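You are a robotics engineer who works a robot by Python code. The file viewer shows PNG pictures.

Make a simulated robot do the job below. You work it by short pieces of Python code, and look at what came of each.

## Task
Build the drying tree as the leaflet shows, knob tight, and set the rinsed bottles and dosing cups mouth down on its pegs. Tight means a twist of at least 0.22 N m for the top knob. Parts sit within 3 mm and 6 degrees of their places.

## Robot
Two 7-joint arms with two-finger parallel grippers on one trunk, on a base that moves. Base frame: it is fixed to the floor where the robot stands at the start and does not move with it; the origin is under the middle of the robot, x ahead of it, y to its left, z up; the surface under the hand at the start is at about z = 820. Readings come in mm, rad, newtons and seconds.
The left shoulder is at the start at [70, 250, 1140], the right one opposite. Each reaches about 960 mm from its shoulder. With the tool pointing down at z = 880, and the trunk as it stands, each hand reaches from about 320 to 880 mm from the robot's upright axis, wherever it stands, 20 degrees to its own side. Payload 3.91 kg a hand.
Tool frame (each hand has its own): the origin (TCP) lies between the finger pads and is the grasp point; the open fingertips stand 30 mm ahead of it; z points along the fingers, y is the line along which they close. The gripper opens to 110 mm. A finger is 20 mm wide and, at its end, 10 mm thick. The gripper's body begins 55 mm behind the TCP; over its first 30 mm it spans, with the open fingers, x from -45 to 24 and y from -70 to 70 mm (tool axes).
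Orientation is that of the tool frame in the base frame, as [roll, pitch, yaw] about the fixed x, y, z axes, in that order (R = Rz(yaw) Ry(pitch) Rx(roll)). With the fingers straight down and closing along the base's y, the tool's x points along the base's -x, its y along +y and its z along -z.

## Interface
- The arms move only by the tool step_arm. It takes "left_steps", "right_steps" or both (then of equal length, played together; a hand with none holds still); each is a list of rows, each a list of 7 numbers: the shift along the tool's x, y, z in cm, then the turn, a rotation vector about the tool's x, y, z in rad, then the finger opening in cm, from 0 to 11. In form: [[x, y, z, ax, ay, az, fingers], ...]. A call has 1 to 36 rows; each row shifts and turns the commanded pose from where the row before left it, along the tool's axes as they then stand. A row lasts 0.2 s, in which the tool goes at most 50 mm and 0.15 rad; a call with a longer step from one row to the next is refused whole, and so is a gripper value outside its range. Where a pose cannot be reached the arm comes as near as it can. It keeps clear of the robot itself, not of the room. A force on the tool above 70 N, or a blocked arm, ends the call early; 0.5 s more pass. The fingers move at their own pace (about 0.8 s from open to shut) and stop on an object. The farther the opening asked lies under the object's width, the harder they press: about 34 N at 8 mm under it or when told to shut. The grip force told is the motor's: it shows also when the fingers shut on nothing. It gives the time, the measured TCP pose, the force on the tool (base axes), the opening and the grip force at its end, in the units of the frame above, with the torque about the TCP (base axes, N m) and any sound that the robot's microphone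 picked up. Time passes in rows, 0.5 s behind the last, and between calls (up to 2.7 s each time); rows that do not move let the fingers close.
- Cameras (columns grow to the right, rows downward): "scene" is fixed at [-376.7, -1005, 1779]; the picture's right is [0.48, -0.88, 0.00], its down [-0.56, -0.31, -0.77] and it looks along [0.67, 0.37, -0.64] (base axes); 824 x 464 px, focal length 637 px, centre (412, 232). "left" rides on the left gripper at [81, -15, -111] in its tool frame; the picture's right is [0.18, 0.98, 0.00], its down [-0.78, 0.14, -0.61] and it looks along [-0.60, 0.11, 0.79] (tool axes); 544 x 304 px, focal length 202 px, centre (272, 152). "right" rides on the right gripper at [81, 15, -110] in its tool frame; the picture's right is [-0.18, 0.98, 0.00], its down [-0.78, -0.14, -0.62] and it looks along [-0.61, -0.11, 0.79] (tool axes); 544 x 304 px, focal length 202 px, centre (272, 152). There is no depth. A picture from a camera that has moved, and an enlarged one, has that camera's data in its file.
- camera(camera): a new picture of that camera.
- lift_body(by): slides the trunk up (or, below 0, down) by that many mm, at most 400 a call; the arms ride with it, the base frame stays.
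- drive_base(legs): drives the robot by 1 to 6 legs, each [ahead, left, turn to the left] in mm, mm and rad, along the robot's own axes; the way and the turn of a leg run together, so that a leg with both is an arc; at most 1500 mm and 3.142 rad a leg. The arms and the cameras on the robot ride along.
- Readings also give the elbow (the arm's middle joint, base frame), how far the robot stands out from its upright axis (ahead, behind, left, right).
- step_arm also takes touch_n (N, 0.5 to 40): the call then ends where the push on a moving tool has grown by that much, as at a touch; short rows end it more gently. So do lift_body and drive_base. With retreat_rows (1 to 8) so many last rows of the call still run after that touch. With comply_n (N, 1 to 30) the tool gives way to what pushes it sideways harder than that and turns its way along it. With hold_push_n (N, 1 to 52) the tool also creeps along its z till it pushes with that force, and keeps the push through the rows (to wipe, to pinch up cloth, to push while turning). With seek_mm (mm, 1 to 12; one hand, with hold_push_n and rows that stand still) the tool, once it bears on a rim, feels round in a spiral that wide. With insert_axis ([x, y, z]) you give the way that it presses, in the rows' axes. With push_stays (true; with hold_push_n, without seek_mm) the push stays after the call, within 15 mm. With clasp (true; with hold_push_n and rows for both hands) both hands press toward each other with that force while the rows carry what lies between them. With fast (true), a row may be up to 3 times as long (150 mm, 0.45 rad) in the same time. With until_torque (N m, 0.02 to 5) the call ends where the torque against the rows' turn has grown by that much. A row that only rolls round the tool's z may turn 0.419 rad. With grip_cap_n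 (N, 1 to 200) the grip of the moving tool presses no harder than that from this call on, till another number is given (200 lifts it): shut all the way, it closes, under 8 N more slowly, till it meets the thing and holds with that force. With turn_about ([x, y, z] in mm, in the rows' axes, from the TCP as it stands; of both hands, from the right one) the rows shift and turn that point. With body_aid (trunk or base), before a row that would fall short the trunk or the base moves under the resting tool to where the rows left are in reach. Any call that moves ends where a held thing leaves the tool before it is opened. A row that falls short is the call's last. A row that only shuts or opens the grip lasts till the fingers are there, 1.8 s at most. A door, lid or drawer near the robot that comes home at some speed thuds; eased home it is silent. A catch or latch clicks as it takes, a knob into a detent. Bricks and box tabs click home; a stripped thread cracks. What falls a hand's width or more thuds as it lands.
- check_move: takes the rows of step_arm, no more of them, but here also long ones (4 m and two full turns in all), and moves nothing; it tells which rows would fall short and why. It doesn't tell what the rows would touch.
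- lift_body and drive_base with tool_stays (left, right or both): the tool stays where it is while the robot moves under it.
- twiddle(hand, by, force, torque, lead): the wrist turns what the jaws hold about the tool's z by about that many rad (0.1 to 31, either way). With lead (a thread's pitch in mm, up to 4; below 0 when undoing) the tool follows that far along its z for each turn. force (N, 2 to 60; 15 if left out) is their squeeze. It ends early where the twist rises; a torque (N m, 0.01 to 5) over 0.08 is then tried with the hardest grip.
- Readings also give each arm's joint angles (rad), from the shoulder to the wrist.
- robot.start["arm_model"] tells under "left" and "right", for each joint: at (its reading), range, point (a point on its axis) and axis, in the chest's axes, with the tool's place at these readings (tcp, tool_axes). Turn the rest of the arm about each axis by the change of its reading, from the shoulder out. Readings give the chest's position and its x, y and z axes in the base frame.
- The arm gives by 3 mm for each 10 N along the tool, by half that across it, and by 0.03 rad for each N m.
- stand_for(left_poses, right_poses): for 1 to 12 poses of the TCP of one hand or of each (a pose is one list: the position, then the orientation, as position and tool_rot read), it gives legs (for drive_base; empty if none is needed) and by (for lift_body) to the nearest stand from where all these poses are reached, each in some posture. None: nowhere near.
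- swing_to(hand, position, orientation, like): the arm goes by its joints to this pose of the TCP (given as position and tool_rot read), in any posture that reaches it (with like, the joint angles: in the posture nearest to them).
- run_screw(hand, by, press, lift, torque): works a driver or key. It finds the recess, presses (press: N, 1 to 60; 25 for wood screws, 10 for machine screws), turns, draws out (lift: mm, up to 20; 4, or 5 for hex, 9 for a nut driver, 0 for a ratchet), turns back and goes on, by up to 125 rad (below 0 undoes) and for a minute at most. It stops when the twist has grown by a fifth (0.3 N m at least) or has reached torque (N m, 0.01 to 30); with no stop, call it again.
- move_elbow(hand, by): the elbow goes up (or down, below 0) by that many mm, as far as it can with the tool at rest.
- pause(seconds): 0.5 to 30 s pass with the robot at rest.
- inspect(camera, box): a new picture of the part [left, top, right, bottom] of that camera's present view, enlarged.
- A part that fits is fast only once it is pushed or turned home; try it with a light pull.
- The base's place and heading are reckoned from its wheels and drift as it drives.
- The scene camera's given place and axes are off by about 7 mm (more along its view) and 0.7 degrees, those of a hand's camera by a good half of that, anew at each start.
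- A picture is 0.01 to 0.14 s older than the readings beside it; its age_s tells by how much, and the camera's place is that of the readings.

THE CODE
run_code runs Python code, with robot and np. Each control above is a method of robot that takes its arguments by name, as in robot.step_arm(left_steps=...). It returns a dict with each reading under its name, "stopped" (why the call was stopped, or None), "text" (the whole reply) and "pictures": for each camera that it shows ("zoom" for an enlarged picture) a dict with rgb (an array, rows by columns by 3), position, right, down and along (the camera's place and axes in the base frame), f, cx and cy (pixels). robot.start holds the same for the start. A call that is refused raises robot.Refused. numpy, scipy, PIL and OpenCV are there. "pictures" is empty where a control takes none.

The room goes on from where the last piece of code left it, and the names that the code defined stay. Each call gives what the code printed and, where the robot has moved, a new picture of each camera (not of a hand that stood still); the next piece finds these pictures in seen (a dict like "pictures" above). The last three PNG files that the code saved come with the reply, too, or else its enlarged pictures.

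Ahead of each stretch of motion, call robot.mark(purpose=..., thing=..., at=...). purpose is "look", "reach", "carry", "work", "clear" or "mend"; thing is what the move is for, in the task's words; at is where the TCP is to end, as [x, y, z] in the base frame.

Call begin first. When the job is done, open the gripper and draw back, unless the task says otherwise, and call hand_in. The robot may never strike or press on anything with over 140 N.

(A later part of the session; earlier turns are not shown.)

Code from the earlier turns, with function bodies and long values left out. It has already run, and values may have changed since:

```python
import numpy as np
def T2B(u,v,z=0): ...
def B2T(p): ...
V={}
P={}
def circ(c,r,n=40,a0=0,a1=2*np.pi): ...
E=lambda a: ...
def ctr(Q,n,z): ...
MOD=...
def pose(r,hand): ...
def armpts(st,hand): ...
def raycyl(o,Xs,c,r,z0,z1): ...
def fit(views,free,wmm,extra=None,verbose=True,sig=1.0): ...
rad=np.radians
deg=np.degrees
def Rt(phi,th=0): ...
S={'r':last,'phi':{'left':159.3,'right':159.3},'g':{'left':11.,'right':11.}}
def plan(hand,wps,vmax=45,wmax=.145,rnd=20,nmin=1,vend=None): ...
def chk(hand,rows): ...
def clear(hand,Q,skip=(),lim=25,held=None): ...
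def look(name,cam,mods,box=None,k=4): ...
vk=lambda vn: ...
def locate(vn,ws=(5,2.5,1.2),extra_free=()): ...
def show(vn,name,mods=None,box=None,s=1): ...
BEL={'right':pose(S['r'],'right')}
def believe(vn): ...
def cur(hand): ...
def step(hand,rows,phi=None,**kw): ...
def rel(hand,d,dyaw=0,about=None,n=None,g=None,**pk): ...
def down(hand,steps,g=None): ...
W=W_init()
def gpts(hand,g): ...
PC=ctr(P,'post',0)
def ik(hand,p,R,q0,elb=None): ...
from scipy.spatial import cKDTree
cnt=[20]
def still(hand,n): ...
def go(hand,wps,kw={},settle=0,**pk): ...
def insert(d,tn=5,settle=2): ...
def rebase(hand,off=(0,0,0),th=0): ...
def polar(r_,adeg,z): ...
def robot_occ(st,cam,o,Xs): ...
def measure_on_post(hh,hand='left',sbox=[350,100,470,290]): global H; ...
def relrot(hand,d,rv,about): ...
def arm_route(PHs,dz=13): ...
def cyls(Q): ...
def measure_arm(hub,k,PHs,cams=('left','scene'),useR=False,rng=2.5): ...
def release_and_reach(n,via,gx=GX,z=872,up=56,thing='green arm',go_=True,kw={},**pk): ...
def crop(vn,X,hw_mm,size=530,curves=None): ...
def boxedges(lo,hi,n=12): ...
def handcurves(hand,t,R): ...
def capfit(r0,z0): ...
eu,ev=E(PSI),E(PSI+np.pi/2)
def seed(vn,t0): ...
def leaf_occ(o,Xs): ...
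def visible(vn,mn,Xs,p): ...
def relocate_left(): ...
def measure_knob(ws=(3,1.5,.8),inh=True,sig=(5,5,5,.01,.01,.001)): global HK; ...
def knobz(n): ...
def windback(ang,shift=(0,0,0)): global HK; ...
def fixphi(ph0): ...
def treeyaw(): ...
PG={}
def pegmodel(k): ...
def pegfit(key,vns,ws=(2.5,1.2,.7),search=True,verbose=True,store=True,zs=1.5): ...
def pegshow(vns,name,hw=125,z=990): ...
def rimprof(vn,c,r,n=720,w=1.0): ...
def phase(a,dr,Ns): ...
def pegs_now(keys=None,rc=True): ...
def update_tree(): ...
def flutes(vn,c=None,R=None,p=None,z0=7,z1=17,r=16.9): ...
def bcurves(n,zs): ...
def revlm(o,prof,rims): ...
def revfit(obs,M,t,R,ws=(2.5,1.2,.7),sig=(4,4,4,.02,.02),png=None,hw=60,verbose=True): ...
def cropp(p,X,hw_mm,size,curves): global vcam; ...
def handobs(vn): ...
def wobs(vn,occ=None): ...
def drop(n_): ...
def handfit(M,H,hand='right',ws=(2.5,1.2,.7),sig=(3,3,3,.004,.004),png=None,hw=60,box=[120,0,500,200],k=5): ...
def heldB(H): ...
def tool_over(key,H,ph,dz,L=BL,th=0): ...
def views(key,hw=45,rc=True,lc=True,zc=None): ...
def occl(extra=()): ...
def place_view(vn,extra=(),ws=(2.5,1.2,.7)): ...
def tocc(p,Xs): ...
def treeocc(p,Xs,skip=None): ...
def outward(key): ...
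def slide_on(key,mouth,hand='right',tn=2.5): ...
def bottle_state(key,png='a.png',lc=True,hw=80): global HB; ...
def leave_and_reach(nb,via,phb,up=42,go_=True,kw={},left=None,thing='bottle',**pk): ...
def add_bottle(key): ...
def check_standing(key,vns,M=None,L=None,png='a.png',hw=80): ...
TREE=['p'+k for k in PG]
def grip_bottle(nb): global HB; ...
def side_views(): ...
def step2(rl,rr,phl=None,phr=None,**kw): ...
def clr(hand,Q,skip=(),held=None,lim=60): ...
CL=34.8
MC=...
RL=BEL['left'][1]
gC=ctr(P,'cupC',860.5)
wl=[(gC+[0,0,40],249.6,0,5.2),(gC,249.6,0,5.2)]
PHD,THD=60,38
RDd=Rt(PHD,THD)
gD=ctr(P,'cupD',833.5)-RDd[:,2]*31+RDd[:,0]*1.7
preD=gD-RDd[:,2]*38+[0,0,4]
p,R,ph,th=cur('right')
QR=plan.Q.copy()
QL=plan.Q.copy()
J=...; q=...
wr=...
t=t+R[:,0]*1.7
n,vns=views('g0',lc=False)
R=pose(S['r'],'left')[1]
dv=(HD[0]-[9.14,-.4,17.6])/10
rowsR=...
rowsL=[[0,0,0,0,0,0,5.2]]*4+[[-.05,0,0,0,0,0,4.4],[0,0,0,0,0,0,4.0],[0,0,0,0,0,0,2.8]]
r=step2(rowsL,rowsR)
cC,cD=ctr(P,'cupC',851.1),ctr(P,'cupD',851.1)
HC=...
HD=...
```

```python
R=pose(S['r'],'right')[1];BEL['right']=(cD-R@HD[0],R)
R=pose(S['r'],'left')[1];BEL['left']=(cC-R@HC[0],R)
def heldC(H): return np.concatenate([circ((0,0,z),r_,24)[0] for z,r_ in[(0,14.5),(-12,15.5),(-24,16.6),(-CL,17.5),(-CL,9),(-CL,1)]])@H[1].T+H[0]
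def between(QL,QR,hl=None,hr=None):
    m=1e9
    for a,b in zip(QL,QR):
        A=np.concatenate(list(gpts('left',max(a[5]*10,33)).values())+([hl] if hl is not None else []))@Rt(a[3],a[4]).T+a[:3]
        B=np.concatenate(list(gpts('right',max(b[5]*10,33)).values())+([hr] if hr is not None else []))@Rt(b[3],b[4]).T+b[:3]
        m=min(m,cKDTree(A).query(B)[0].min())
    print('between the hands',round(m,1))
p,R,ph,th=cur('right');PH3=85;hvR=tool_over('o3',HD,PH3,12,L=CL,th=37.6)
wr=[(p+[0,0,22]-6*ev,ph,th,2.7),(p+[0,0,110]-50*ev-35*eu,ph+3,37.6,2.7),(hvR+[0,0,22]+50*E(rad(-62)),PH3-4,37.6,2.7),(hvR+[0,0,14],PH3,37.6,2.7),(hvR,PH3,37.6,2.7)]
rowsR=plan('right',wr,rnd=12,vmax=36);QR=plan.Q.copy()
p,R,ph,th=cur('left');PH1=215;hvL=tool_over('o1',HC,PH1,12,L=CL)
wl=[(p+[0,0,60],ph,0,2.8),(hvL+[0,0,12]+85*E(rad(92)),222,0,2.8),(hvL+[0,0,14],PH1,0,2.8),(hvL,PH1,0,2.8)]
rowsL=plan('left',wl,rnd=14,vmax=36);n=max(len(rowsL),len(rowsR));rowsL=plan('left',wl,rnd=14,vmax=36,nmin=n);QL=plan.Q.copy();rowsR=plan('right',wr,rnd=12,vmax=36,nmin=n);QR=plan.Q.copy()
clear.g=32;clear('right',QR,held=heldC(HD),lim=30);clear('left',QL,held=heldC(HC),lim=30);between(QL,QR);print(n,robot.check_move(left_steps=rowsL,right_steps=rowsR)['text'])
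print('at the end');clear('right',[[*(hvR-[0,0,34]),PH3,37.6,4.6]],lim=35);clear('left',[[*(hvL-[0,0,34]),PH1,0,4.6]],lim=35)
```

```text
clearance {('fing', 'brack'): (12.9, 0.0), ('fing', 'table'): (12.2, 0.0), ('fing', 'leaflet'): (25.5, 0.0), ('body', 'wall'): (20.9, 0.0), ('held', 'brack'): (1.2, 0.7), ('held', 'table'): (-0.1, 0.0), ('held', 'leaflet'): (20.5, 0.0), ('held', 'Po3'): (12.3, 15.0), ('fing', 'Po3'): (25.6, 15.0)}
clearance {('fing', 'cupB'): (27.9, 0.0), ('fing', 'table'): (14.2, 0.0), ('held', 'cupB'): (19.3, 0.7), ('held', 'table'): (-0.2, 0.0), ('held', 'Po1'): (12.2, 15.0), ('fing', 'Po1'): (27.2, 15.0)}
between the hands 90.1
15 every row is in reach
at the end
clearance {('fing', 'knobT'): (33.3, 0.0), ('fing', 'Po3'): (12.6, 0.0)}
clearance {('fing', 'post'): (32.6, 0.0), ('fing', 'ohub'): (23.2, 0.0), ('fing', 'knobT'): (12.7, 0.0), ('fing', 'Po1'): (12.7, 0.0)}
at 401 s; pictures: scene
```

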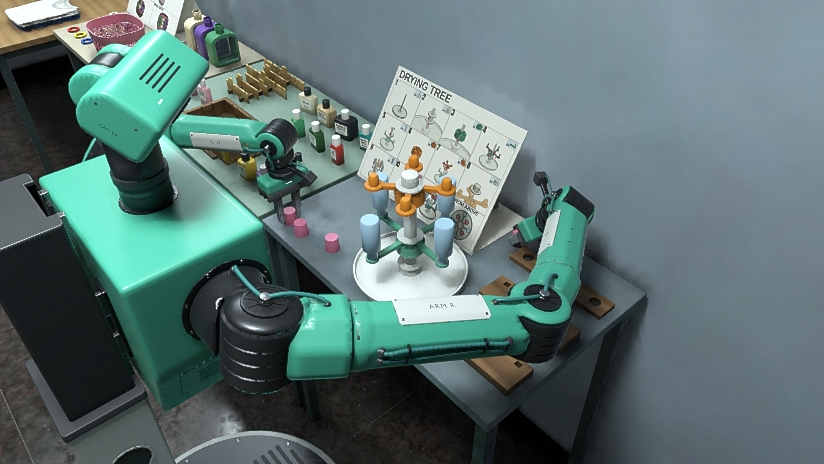

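```python
p,R,ph,th=cur('right')
wr=[(p+[0,0,34]+1*ev,ph,th,2.7),(p+[0,0,115]-45*ev-35*eu,ph+3,37.6,2.7),(hvR+[0,0,22]+50*E(rad(-62)),PH3-4,37.6,2.7),(hvR+[0,0,14],PH3,37.6,2.7),(hvR,PH3,37.6,2.7)]
rowsR=plan('right',wr,rnd=10,vmax=36,nmin=15);clear('right',plan.Q,held=heldC(HD),lim=22)
rowsL=plan('left',wl,rnd=14,vmax=36,nmin=len(rowsR))
robot.mark(purpose='carry',thing='dosing cup',at=list(hvR-[0,0,34]))
r=step2(rowsL+[[0,0,0,0,0,0,2.8]]*2,rowsR,PH1,PH3);print(r['left_elbow'],r['right_elbow'])
HH={'left':HC,'right':HD}
def cup_state(hand,key,png='a.png',others=(),hw=45):
    cnt[0]+=1;n=cnt[0];vs='S%d'%n;look(vs,'scene',[],[355,140,470,230],6)
    H,vh=handfit(MC,HH[hand],hand,ws=(2.5,1.2,.7),sig=(2,2,2,.01,.01),box=[100,0,480,200]);HH[hand]=H
    pr,Rr=pose(S['r'],hand);t0=pr+Rr@np.array([1.7 if hand=='right' else .5,.2,0]);tb=t0+Rr@H[0]
    hb=[('',tb*[1,1,0],18,tb[2]-36,tb[2]+1)]+list(others);treeocc.extra=hb
    seed(vh,t0);place_view(vh,hb,ws=(5,2.5,1.2,.7));believe(vh);t,R=BEL[hand];tb=t+R@H[0];Rb=R@H[1];print('hand camera: mouth - disk',tb+Rb@[0,0,-CL]-PG[key],'lean',deg(Rb[:2,2]))
    def oc(p,Xs):
        m=np.zeros(len(Xs),bool)
        for _,c_,r_,z0,z1 in occl(others):
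            if np.linalg.norm(c_[:2]-PG[key][:2])>1: m|=raycyl(p['position'],Xs,c_,r_+.6,z0-.5,z1+2.5)
        return m
    revfit.extra=MOD['p'+key](P)[0];t_,R_=revfit([wobs(v,oc) for v in(vs,vh)],MC,tb,Rb,ws=(2,1,.6),sig=(2,2,2,.01,.01),png=png,hw=hw);revfit.extra=None
    mo=t_+R_@[0,0,-CL];print('with the scene camera: mouth - disk',mo-PG[key],'lean',deg(R_[:2,2]));return mo
oth=lambda key:[('',PG[key]*[1,1,0],21,1048,1125)]
moR=cup_state('right','o3','a.png',oth('o1'));moL=cup_state('left','o1','b.png',oth('o3'))
```

```text
clearance {('fing', 'brack'): (12.9, 0.0), ('fing', 'table'): (12.2, 0.0), ('body', 'wall'): (20.9, 0.7), ('held', 'brack'): (4.5, 0.0), ('held', 'table'): (-0.1, 0.0), ('held', 'leaflet'): (20.2, 1.0), ('held', 'Po3'): (12.3, 15.0)}
left t 405.6 pos [ 475.5 -446.5 1126.2] phi/th -144.9 0.0 F [-0.4, 0.2, -1.0] T [0.01, 0.04, 0.02] gap 32.2 15.9 stopped: None
    left joints allow a turn about the tool's z of: [2.269, -4.363]
    right joints allow a turn about the tool's z of: [4.538, -2.269]
right t 405.6 pos [ 526.5 -598.9 1121.3] phi/th 85.3 37.7 F [-0.2, -0.2, 0.5] T [-0.02, 0.01, 0.01] gap 31.7 20.3 stopped: None
    left joints allow a turn about the tool's z of: [2.269, -4.363]
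    right joints allow a turn about the tool's z of: [4.538, -2.269]
[558.4, -89.1, 1256.5] [210.6, -902.6, 1176.3]
revfit [ 0.01  0.06 -0.21 -0.12  0.11] [(95, 0.17)]
top in tool [ 9.78 -0.66 17.  ] axis [35.11 -0.36]
R147 187 med|r| 0.62; 
R147 [-1.77  2.68  1.78  0.17  0.16 -0.02]
tool seen at [ 526.31 -600.39 1121.71] [85.3  37.83] minus reading [-0.19 -1.49  0.41]
hand camera: mouth - disk [-2.67 -0.8  31.57] lean [-0.82  0.03]
revfit [ 0.   -0.09  0.48  0.01 -0.16] [(35, 2.3), (78, 0.25)]
with the scene camera: mouth - disk [-2.55 -0.84 32.04] lean [-0.96 -0.05]
revfit [-0.04  0.   -0.08 -0.02 -0.01] [(70, 0.16)]
top in tool [0.07 0.01 9.49] axis [ 0.41 -0.58]
L149 116 med|r| 0.45; 
L149 [ 0.57  0.99 -0.94  0.27 -0.05  0.03]
tool seen at [ 475.64 -446.92 1126.97] [-144.89    0.31] minus reading [ 0.14 -0.42  0.77]
hand camera: mouth - disk [-1.83  2.9  34.51] lean [ 0.18 -0.42]
revfit [ 0.02  0.28 -0.49 -0.12 -0.08] [(50, 1.42), (55, 0.23)]
with the scene camera: mouth - disk [-1.66  3.03 34.02] lean [ 0.19 -0.28]
at 406 s; pictures: scene, right, left, a.png, b.png
```

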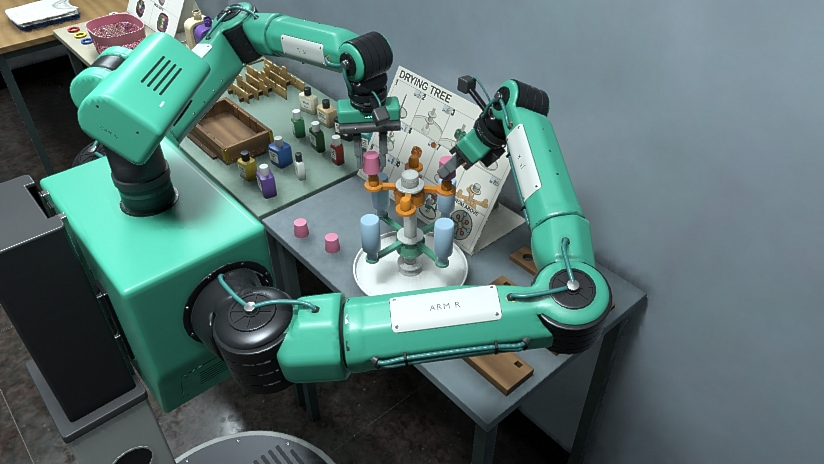

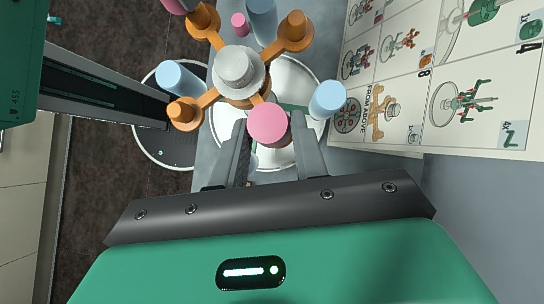

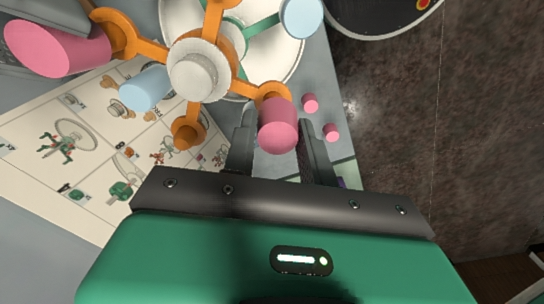

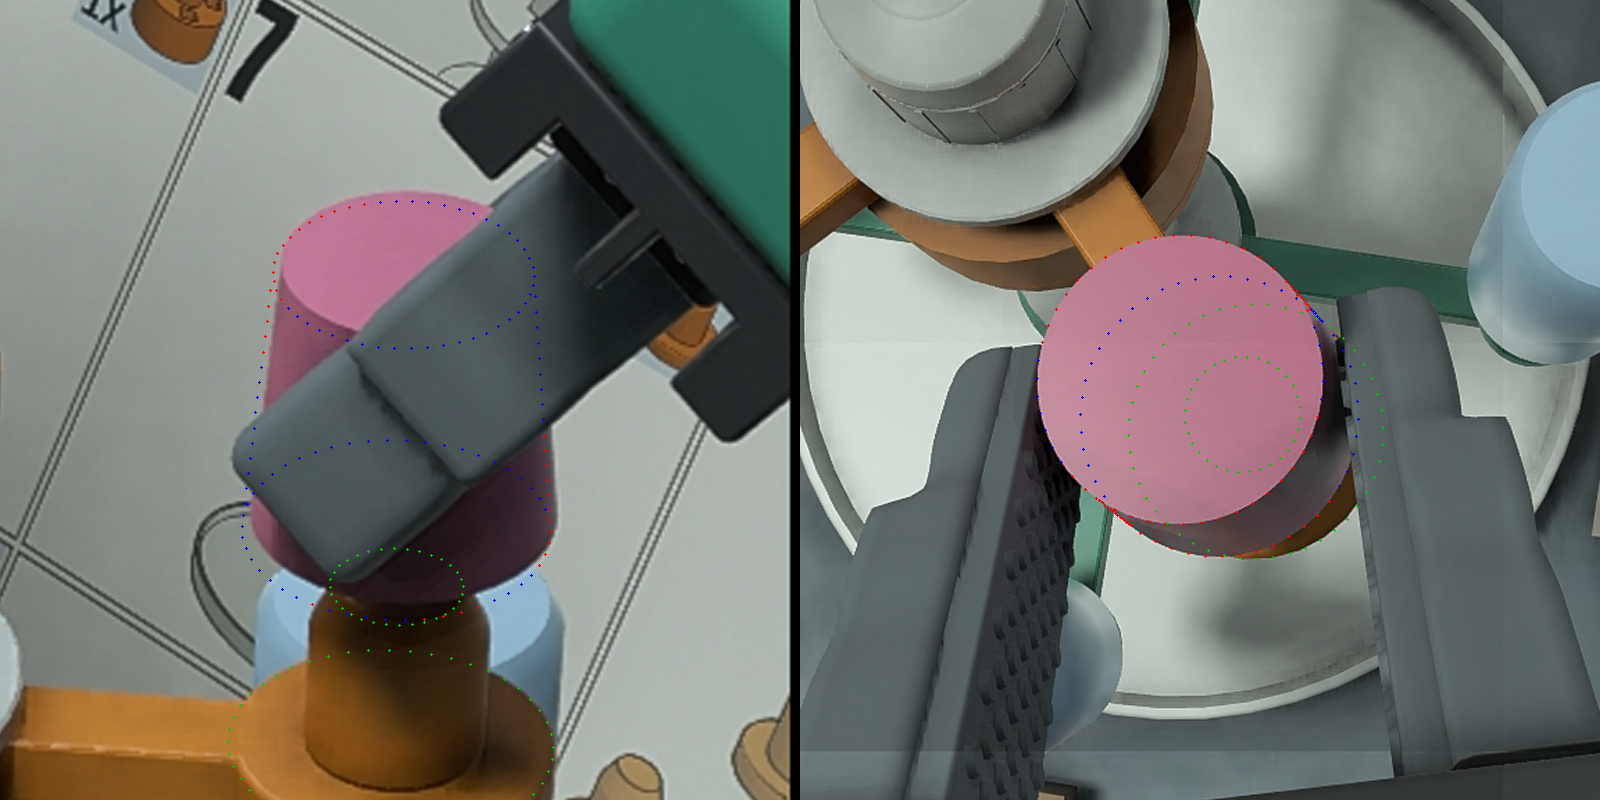

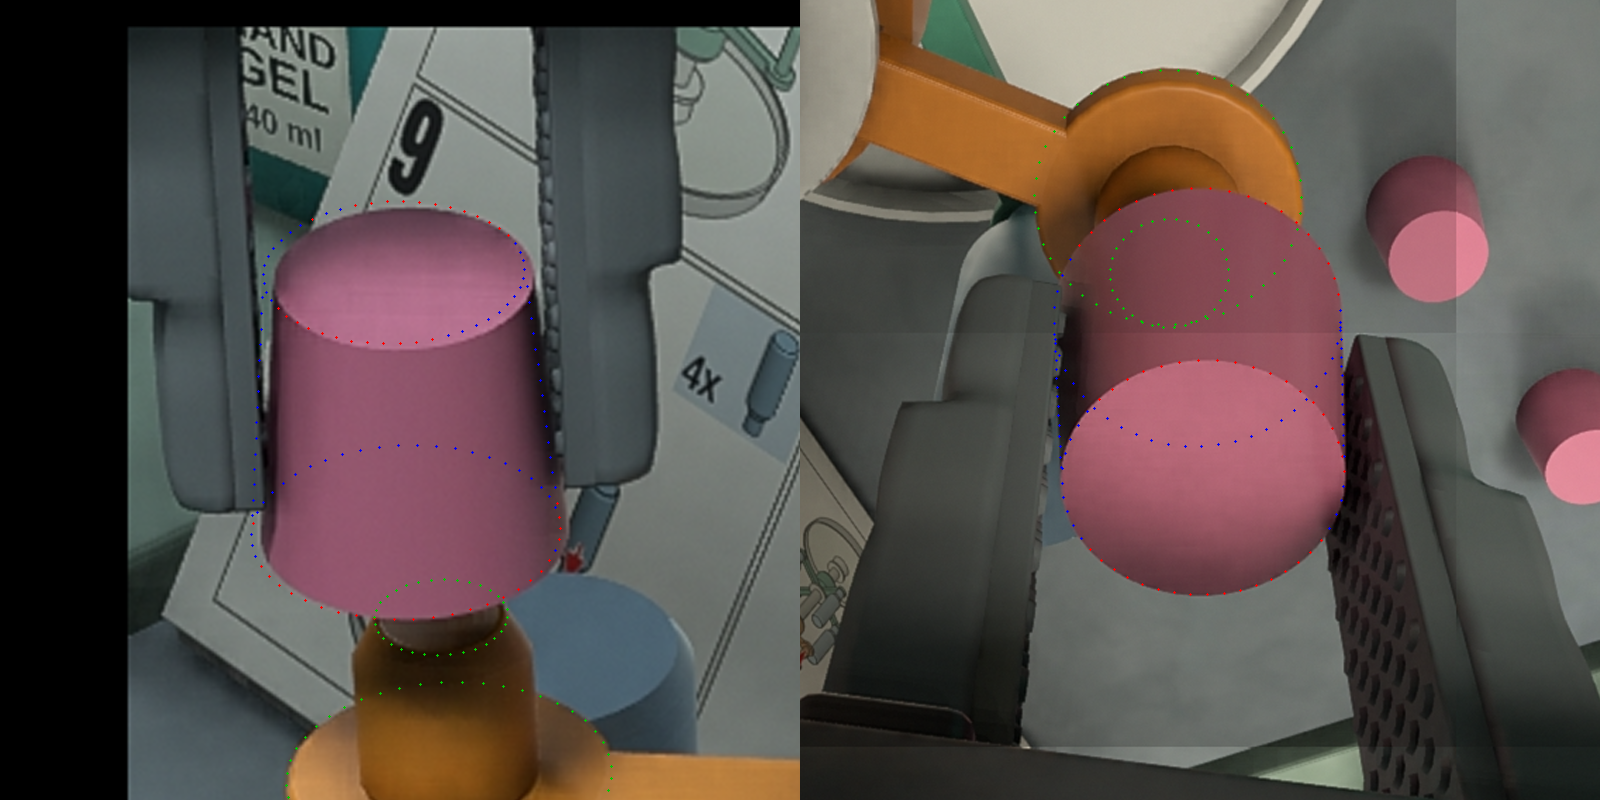

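```python
MK=dict(prof=[],rims=[(4,27.87,70),(27.5,16.34,50)],cyl=[(16,3.7,27.0)],mid=14)
def ocK(p,Xs):
    m=np.zeros(len(Xs),bool)
    for k in PG:
        if k[0]=='o': m|=raycyl(p['position'],Xs,PG[k]*[1,1,0],11,PG[k][2],PG[k][2]+23)
    return m
tk,Rk=revfit([wobs(v,ocK) for v in('L118','L125','S117','S124') if v in V],MK,np.array([*PC[:2],1049.]),np.eye(3),ws=(1.5,.8,.5),sig=(2,2,2,.01,.01));print(tk,deg(Rk[:2,2]))
KN=revlm(np.array([100,0,100.]),[],MK['rims']);MOD['knobT']=lambda P:(KN[0]@Rk.T+tk,KN[1]@Rk.T)
W['knobT']=[(PC*[1,1,0],27.2,1049,1052.9),(PC*[1,1,0],16.2,1049,1077)]
def place_view(vn,extra=(),ws=(2.5,1.2,.7),first=True):
    V[vn]['cyls']=occl(extra)
    if first:
        V[vn]['mods']=['tray','knobT']
        for w in ws[:-1]: fit([vn],vk(vn),w,verbose=False)
    V[vn]['mods']=['tray','knobT']+TREE+[b for b in('cupA','cupB') if b in MOD];locate(vn,ws=(1.2,.8,.6))
moR=cup_state('right','o3','a.png',oth('o1'));vR='R%d'%cnt[0];moL=cup_state('left','o1','b.png',oth('o3'));vL='L%d'%cnt[0];show(vL,'c.png')
```

```text
revfit [-0.31 -0.09 -0.31 -0.28 -0.15] [(105, 0.27), (105, 0.25)]
[ 503.87 -515.7  1048.69] [-0.15  0.28]
revfit [ 0.    0.   -0.   -0.01  0.  ] [(95, 0.16)]
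top in tool [ 9.78 -0.66 17.  ] axis [35.12 -0.36]
R151 283 med|r| 0.48; 
R151 [-1.38  2.66  1.66  0.15  0.11 -0.02]
tool seen at [ 526.57 -600.47 1121.8 ] [85.3  37.82] minus reading [ 0.07 -1.57  0.5 ]
hand camera: mouth - disk [-2.45 -0.88 31.66] lean [-0.76  0.04]
revfit [ 0.   -0.12  0.6   0.01 -0.21] [(37, 1.73), (74, 0.33)]
with the scene camera: mouth - disk [-2.29 -0.92 32.26] lean [-0.95 -0.07]
revfit [-0. -0.  0. -0. -0.] [(70, 0.17)]
top in tool [0.07 0.01 9.49] axis [ 0.41 -0.57]
L153 262 med|r| 0.49; 
L153 [ 0.19 -2.43 -1.58 -0.18  0.    0.01]
tool seen at [ 474.26 -448.69 1126.02] [-144.84   -0.12] minus reading [-1.24 -2.19 -0.18]
hand camera: mouth - disk [-2.99  1.39 33.57] lean [-0.11 -0.76]
revfit [-0.01 -0.81  1.58  0.28 -0.05] [(71, 0.61), (65, 0.29)]
with the scene camera: mouth - disk [-3.33  0.83 35.15] lean [-0.31 -0.96]
at 406 s; pictures: a.png, b.png, c.png
```

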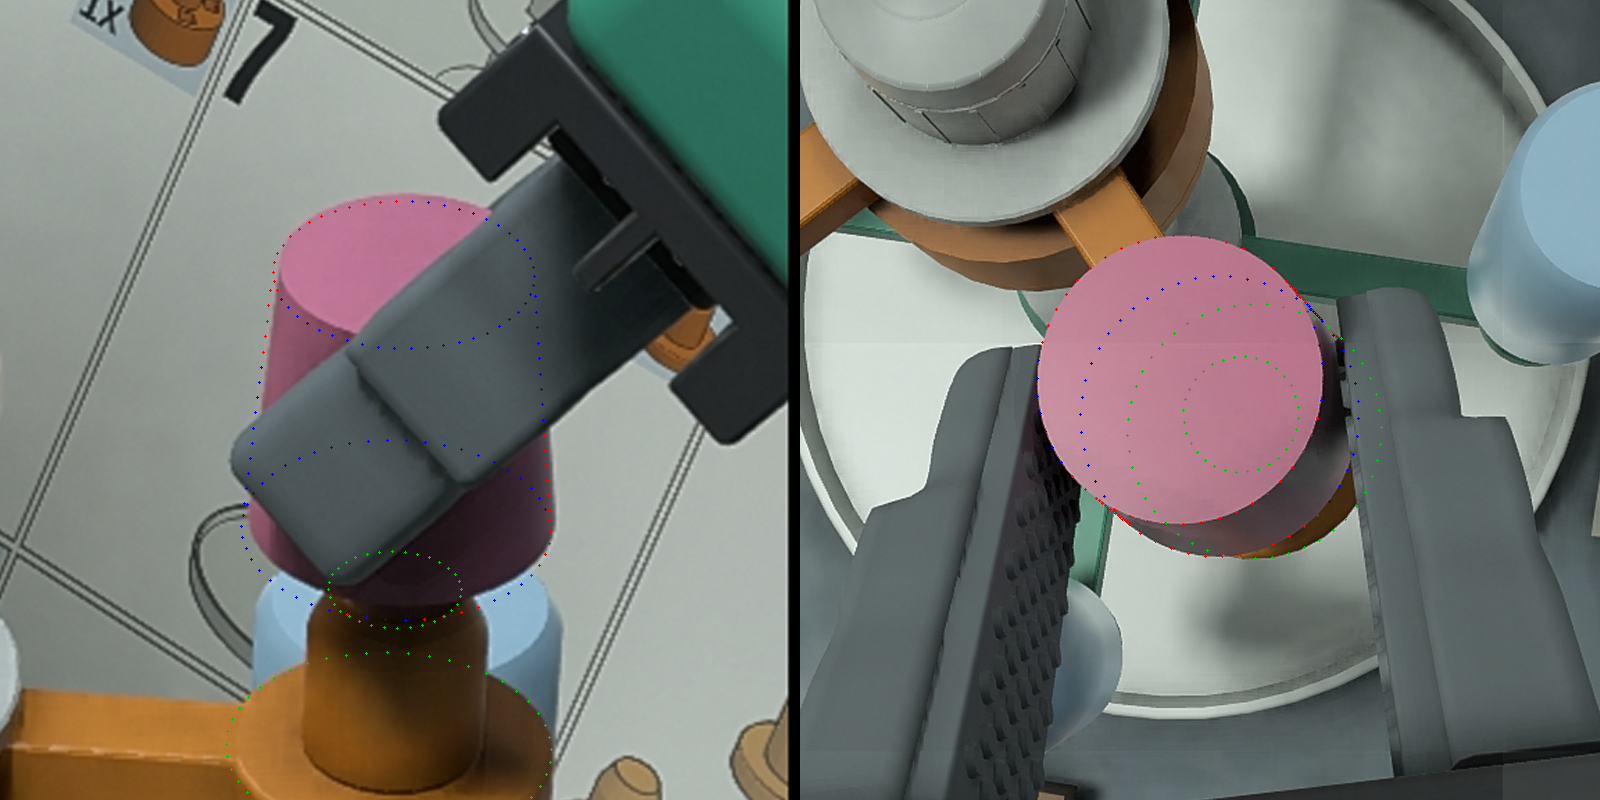

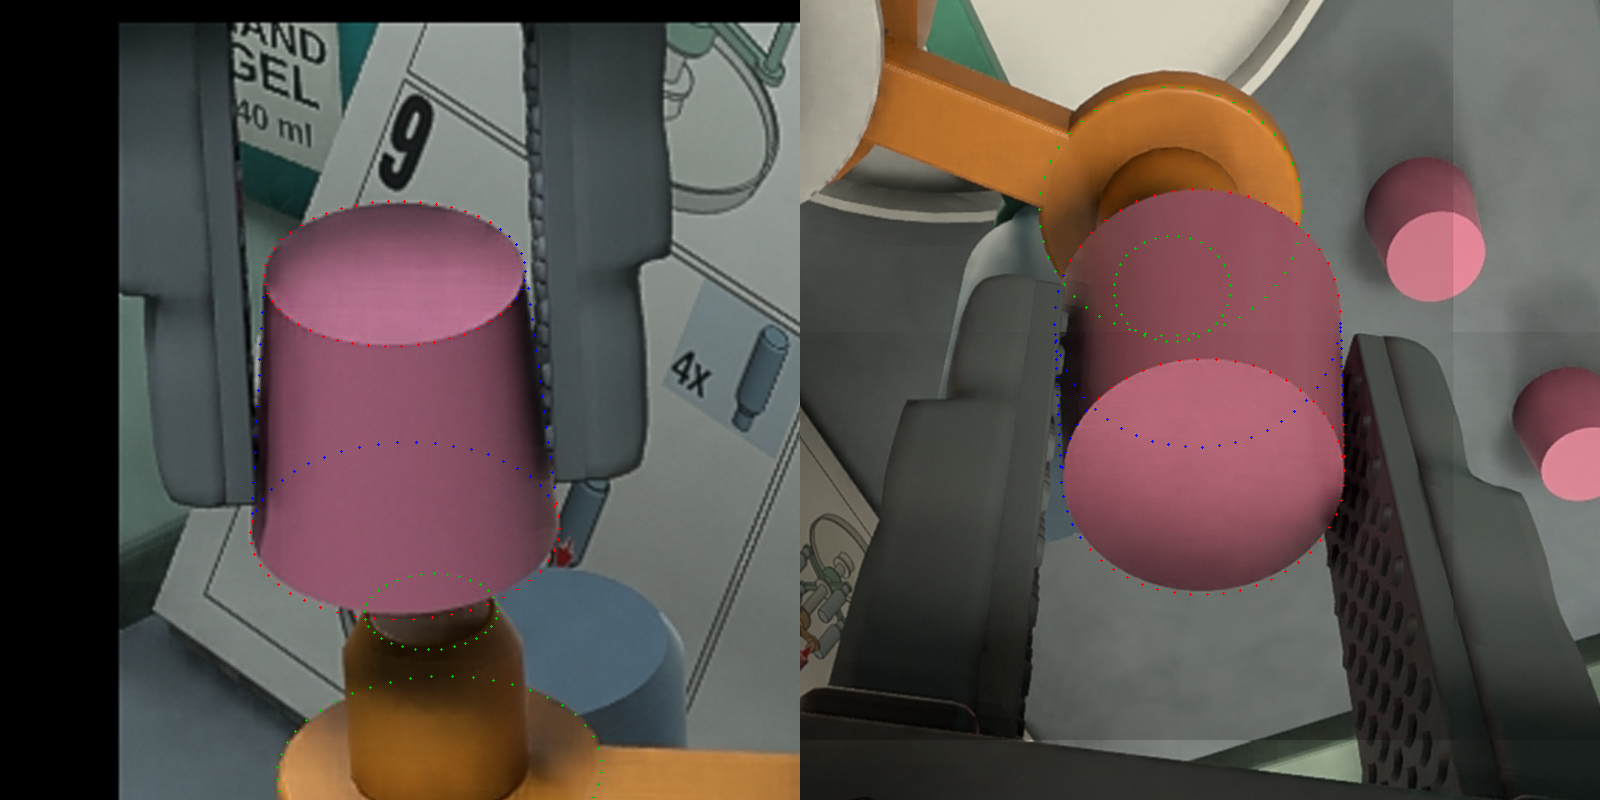

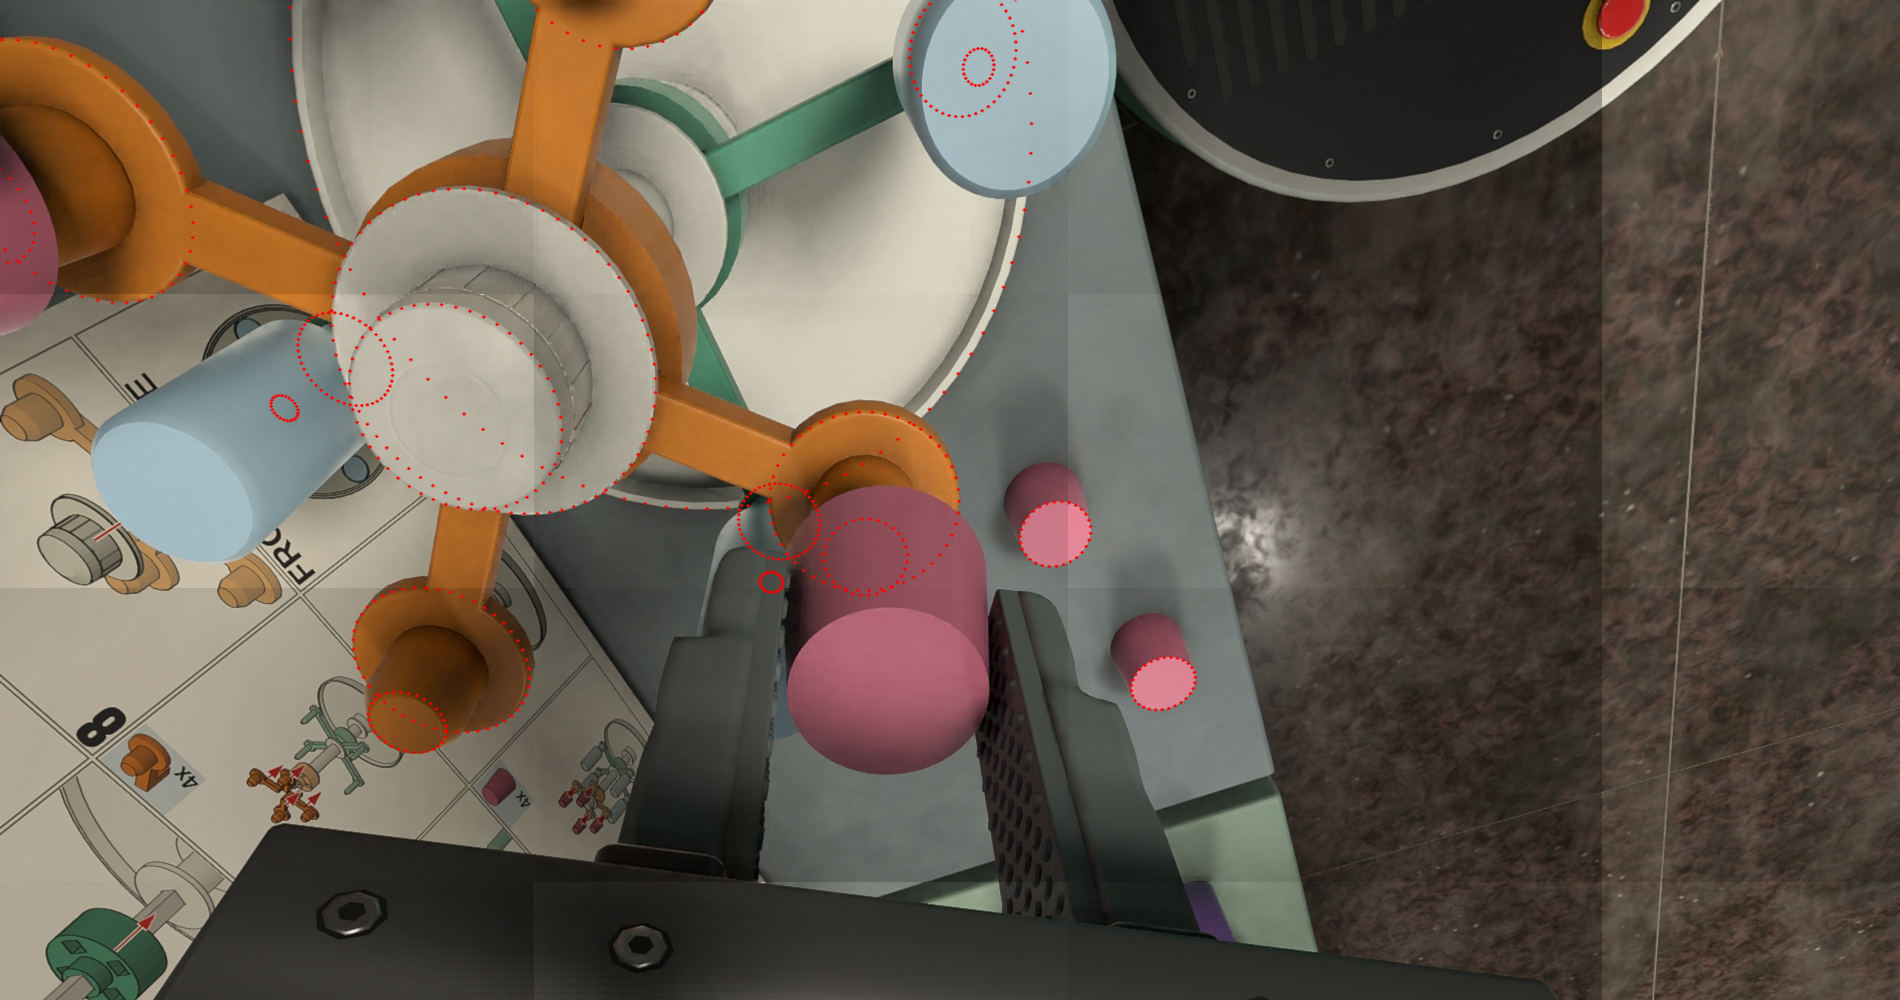

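```python
import inspect as _i
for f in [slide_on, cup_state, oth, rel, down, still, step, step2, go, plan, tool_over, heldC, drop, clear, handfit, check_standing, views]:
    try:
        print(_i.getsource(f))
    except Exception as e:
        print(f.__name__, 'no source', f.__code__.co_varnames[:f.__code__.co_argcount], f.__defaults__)
print(moR, moL, PG['o3'], PG['o1'])
print(cur('left'), cur('right'))
```

```text
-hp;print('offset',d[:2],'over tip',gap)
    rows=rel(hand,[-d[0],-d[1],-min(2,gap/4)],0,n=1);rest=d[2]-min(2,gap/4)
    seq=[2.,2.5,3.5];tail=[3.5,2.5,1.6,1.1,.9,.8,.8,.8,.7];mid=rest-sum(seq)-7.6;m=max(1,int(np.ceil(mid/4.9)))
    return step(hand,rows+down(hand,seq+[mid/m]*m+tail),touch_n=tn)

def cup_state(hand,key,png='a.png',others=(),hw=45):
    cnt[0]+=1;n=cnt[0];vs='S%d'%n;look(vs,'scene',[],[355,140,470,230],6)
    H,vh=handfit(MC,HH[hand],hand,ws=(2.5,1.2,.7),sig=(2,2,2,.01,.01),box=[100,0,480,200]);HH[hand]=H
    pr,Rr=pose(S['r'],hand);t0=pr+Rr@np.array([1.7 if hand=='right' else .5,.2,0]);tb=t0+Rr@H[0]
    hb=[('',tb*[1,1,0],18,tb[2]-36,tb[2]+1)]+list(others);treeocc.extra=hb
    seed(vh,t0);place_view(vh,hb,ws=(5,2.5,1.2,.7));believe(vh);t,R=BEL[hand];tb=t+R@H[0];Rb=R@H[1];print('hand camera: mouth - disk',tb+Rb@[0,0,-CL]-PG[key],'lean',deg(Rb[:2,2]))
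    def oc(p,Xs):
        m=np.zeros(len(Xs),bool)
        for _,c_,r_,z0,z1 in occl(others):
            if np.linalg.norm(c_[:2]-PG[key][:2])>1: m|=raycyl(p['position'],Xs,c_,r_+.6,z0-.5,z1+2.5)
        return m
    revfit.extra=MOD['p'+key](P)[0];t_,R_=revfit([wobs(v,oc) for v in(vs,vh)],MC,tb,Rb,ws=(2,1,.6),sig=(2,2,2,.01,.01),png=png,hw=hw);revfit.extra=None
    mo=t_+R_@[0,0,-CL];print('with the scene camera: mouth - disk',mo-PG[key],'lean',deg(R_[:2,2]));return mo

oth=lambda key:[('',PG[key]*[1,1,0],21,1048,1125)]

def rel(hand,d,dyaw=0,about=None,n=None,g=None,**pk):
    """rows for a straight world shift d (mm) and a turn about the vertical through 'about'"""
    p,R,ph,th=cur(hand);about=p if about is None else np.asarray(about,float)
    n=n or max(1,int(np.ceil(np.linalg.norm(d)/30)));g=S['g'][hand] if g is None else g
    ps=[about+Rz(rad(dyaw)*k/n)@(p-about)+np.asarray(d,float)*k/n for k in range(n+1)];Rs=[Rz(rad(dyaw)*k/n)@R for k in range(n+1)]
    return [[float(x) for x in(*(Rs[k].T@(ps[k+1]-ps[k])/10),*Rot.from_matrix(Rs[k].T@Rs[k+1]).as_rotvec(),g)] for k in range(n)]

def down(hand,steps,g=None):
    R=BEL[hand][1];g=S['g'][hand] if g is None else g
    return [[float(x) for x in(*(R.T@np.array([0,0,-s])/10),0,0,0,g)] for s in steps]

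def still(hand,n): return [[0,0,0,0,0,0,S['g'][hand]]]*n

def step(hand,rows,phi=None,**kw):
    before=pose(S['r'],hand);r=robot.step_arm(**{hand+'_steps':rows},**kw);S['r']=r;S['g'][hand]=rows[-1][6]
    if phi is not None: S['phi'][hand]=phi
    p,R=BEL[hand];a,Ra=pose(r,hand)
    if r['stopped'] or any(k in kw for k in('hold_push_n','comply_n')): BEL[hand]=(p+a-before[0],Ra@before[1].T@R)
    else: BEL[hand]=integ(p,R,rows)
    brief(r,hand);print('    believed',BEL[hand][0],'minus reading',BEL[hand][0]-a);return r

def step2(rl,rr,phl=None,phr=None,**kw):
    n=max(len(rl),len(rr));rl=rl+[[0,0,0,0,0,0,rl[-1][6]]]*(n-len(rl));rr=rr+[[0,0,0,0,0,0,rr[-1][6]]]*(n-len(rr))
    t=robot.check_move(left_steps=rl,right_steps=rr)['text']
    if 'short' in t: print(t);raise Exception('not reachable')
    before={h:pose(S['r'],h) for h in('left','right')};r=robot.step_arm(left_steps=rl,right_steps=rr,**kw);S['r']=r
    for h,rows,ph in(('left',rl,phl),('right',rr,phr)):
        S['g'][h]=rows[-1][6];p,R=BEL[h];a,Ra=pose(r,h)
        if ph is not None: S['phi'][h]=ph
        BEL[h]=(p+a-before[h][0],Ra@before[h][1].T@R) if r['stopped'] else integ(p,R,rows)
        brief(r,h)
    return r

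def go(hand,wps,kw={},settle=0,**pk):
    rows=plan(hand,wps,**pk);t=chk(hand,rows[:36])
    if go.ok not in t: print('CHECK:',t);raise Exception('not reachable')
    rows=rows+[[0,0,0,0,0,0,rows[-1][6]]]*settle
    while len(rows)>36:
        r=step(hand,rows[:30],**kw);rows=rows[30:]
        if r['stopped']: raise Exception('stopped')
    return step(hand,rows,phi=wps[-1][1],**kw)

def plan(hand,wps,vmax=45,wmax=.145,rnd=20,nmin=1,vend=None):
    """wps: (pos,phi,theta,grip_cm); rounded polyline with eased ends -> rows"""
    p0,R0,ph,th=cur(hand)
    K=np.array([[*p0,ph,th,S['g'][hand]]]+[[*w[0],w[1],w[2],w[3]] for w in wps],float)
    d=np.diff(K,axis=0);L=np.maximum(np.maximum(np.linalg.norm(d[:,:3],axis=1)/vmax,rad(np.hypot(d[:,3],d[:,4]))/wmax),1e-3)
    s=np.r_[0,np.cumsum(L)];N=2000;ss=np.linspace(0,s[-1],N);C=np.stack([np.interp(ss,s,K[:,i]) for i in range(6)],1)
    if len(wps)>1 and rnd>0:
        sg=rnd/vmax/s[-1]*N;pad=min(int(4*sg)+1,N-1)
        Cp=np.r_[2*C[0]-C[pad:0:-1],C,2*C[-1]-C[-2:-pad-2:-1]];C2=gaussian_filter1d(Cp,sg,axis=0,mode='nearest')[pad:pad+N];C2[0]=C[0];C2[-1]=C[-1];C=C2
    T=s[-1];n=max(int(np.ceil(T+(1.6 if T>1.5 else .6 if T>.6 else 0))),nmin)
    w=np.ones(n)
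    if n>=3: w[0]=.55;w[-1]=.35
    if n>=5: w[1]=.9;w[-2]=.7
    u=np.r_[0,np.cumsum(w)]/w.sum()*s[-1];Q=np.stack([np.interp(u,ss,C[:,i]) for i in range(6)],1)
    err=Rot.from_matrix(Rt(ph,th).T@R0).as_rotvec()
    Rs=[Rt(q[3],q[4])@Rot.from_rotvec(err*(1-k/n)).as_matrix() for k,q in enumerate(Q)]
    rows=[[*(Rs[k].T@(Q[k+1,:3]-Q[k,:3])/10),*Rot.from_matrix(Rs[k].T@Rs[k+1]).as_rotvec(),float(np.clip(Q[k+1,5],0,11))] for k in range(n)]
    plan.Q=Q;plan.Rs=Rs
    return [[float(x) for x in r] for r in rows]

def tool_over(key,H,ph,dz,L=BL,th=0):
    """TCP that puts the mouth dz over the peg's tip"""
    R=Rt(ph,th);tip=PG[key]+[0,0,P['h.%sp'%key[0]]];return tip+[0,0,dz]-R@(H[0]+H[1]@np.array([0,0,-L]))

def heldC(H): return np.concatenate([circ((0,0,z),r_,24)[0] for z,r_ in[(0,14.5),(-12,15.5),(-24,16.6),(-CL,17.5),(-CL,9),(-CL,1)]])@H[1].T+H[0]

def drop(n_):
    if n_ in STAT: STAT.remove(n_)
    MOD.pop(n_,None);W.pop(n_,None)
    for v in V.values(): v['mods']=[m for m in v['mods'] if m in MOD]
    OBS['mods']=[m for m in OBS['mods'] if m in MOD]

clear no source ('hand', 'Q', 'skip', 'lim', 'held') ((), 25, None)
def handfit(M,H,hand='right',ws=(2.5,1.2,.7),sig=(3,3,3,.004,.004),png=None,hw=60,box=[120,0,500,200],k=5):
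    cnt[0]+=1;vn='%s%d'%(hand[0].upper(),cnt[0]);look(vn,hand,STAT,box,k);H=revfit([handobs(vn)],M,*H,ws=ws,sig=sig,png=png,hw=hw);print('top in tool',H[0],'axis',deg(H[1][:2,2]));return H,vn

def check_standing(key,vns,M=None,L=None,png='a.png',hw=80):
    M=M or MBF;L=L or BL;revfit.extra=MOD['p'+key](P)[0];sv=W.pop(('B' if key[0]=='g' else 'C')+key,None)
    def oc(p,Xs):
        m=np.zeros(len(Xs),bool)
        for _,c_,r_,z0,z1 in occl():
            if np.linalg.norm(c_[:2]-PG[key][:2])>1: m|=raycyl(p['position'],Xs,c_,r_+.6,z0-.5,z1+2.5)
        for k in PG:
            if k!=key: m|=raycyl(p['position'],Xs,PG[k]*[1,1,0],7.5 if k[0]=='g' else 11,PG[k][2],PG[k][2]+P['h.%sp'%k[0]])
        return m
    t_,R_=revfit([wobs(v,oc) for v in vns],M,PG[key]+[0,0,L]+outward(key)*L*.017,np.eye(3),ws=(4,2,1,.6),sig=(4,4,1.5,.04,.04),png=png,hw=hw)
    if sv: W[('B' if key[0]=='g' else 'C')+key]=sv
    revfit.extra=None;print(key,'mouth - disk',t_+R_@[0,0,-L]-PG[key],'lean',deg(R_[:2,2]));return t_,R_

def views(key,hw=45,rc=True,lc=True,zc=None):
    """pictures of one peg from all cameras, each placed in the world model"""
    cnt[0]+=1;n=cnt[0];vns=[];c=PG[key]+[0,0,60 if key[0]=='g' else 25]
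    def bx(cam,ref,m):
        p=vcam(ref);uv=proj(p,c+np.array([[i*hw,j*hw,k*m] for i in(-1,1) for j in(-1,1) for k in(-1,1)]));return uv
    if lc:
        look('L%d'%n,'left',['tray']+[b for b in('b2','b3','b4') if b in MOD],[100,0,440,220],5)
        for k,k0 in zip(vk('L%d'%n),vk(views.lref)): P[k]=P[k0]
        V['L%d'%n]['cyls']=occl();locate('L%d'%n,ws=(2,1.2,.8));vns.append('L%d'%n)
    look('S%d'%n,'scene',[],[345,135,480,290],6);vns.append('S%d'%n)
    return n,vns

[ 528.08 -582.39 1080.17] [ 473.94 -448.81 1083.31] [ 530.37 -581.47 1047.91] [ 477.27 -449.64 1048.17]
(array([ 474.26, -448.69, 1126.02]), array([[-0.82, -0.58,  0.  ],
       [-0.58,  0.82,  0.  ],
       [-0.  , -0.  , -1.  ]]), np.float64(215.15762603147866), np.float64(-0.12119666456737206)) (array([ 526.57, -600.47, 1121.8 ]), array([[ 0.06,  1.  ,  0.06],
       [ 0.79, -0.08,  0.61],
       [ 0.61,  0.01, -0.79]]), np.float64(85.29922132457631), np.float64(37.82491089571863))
at 406 s; pictures: none, as the robot has not moved
```

```python
robot.mark(purpose='carry',thing='dosing cup',at=[float(x) for x in cur('right')[0]+(PG['o3']-moR-[0,0,1])])
r=slide_on('o3',moR+[0,0,1],'right',tn=2.)
print(r['text'][:900])
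moR=cup_state('right','o3','a.png',oth('o1'))
```

```text
offset [-2.4  -0.64] over tip 11.074833590386898
right t 408.9 pos [ 529.7 -599.6 1089.1] phi/th 85.3 37.6 F [0.1, -0.2, 1.0] T [0.04, 0.03, -0.03] gap 31.7 20.1 stopped: stopped in row 14 (right hand): the force on the tool changed by as much as was asked; the commanded pose now lies on the row's line, as far along as the tool got
    right joints allow a turn about the tool's z of: [4.538, -2.269]
    stopped in row 14 (right hand): the force on the tool changed by as much as was asked; the commanded pose now lies on the row's line, as far along as the tool got
    believed [ 529.77 -601.17 1089.6 ] minus reading [ 0.07 -1.57  0.5 ]
clock: 408.9
left_position: [475.5, -446.8, 1126.2]
left_tool_rot: [-3.14, 0.0, -2.529]
left_contact_force: [-0.1, 0.2, 0.4]
left_torque: [0.0, -0.01, -0.02]
left_finger_gap: 32.2
left_gripper_force: 15.7
left_joint angles: [1.897, 0.407, -1.449, 1.869, -1.213, 1.714, -0.661]
left_elbow: [558.4, -89.1, 1256.5]
right_position: [529.7, -599.6, 1089.1]
right_tool_rot: [3.136, -0.656, 1.492]
right_contact_force: [0.1, -0.2, 1.0]
right_torque: [0.04, 0.03, -0.03]
right_finger_gap: 31.7
right_gripper_force: 20.1
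right_joint angles: [1.634, 0.714, -1.382, 1.677, -1.004, 1.356, -0.873]
right_elbow: [207.5, -905.5, 1159.6]
right joints allow a turn about the tool's z of: [4.538, -2.269]
trunk travel left (down, up): [-570.0, 370.0]
robot x, y, heading: [27.9, -305.7, -0.361]
stands out: [668.0, 290.0, 456.0, 576.0]
chest position: [28.0, -307.1, 1135.2]
chest axes: [[0.9356, -0.353, -0.0041], [0.
revfit [-0.01 -0.05  0.24  0.03 -0.14] [(94, 0.14)]
top in tool [ 9.89 -0.65 16.78] axis [35.04 -0.47]
R155 254 med|r| 0.51; 
R155 [-0.53  1.12  1.29  0.07  0.12 -0.04]
tool seen at [ 529.72 -601.1  1088.87] [85.25 37.83] minus reading [ 0.02 -1.5  -0.23]
hand camera: mouth - disk [ 0.74 -1.51 -1.03] lean [-0.81 -0.06]
revfit [ 0.01 -0.09  0.47  0.03  0.  ] [(48, 0.93), (75, 0.41)]
with the scene camera: mouth - disk [ 0.77 -1.57 -0.55] lean [-0.8  -0.08]
at 409 s; pictures: scene, right, a.png
```

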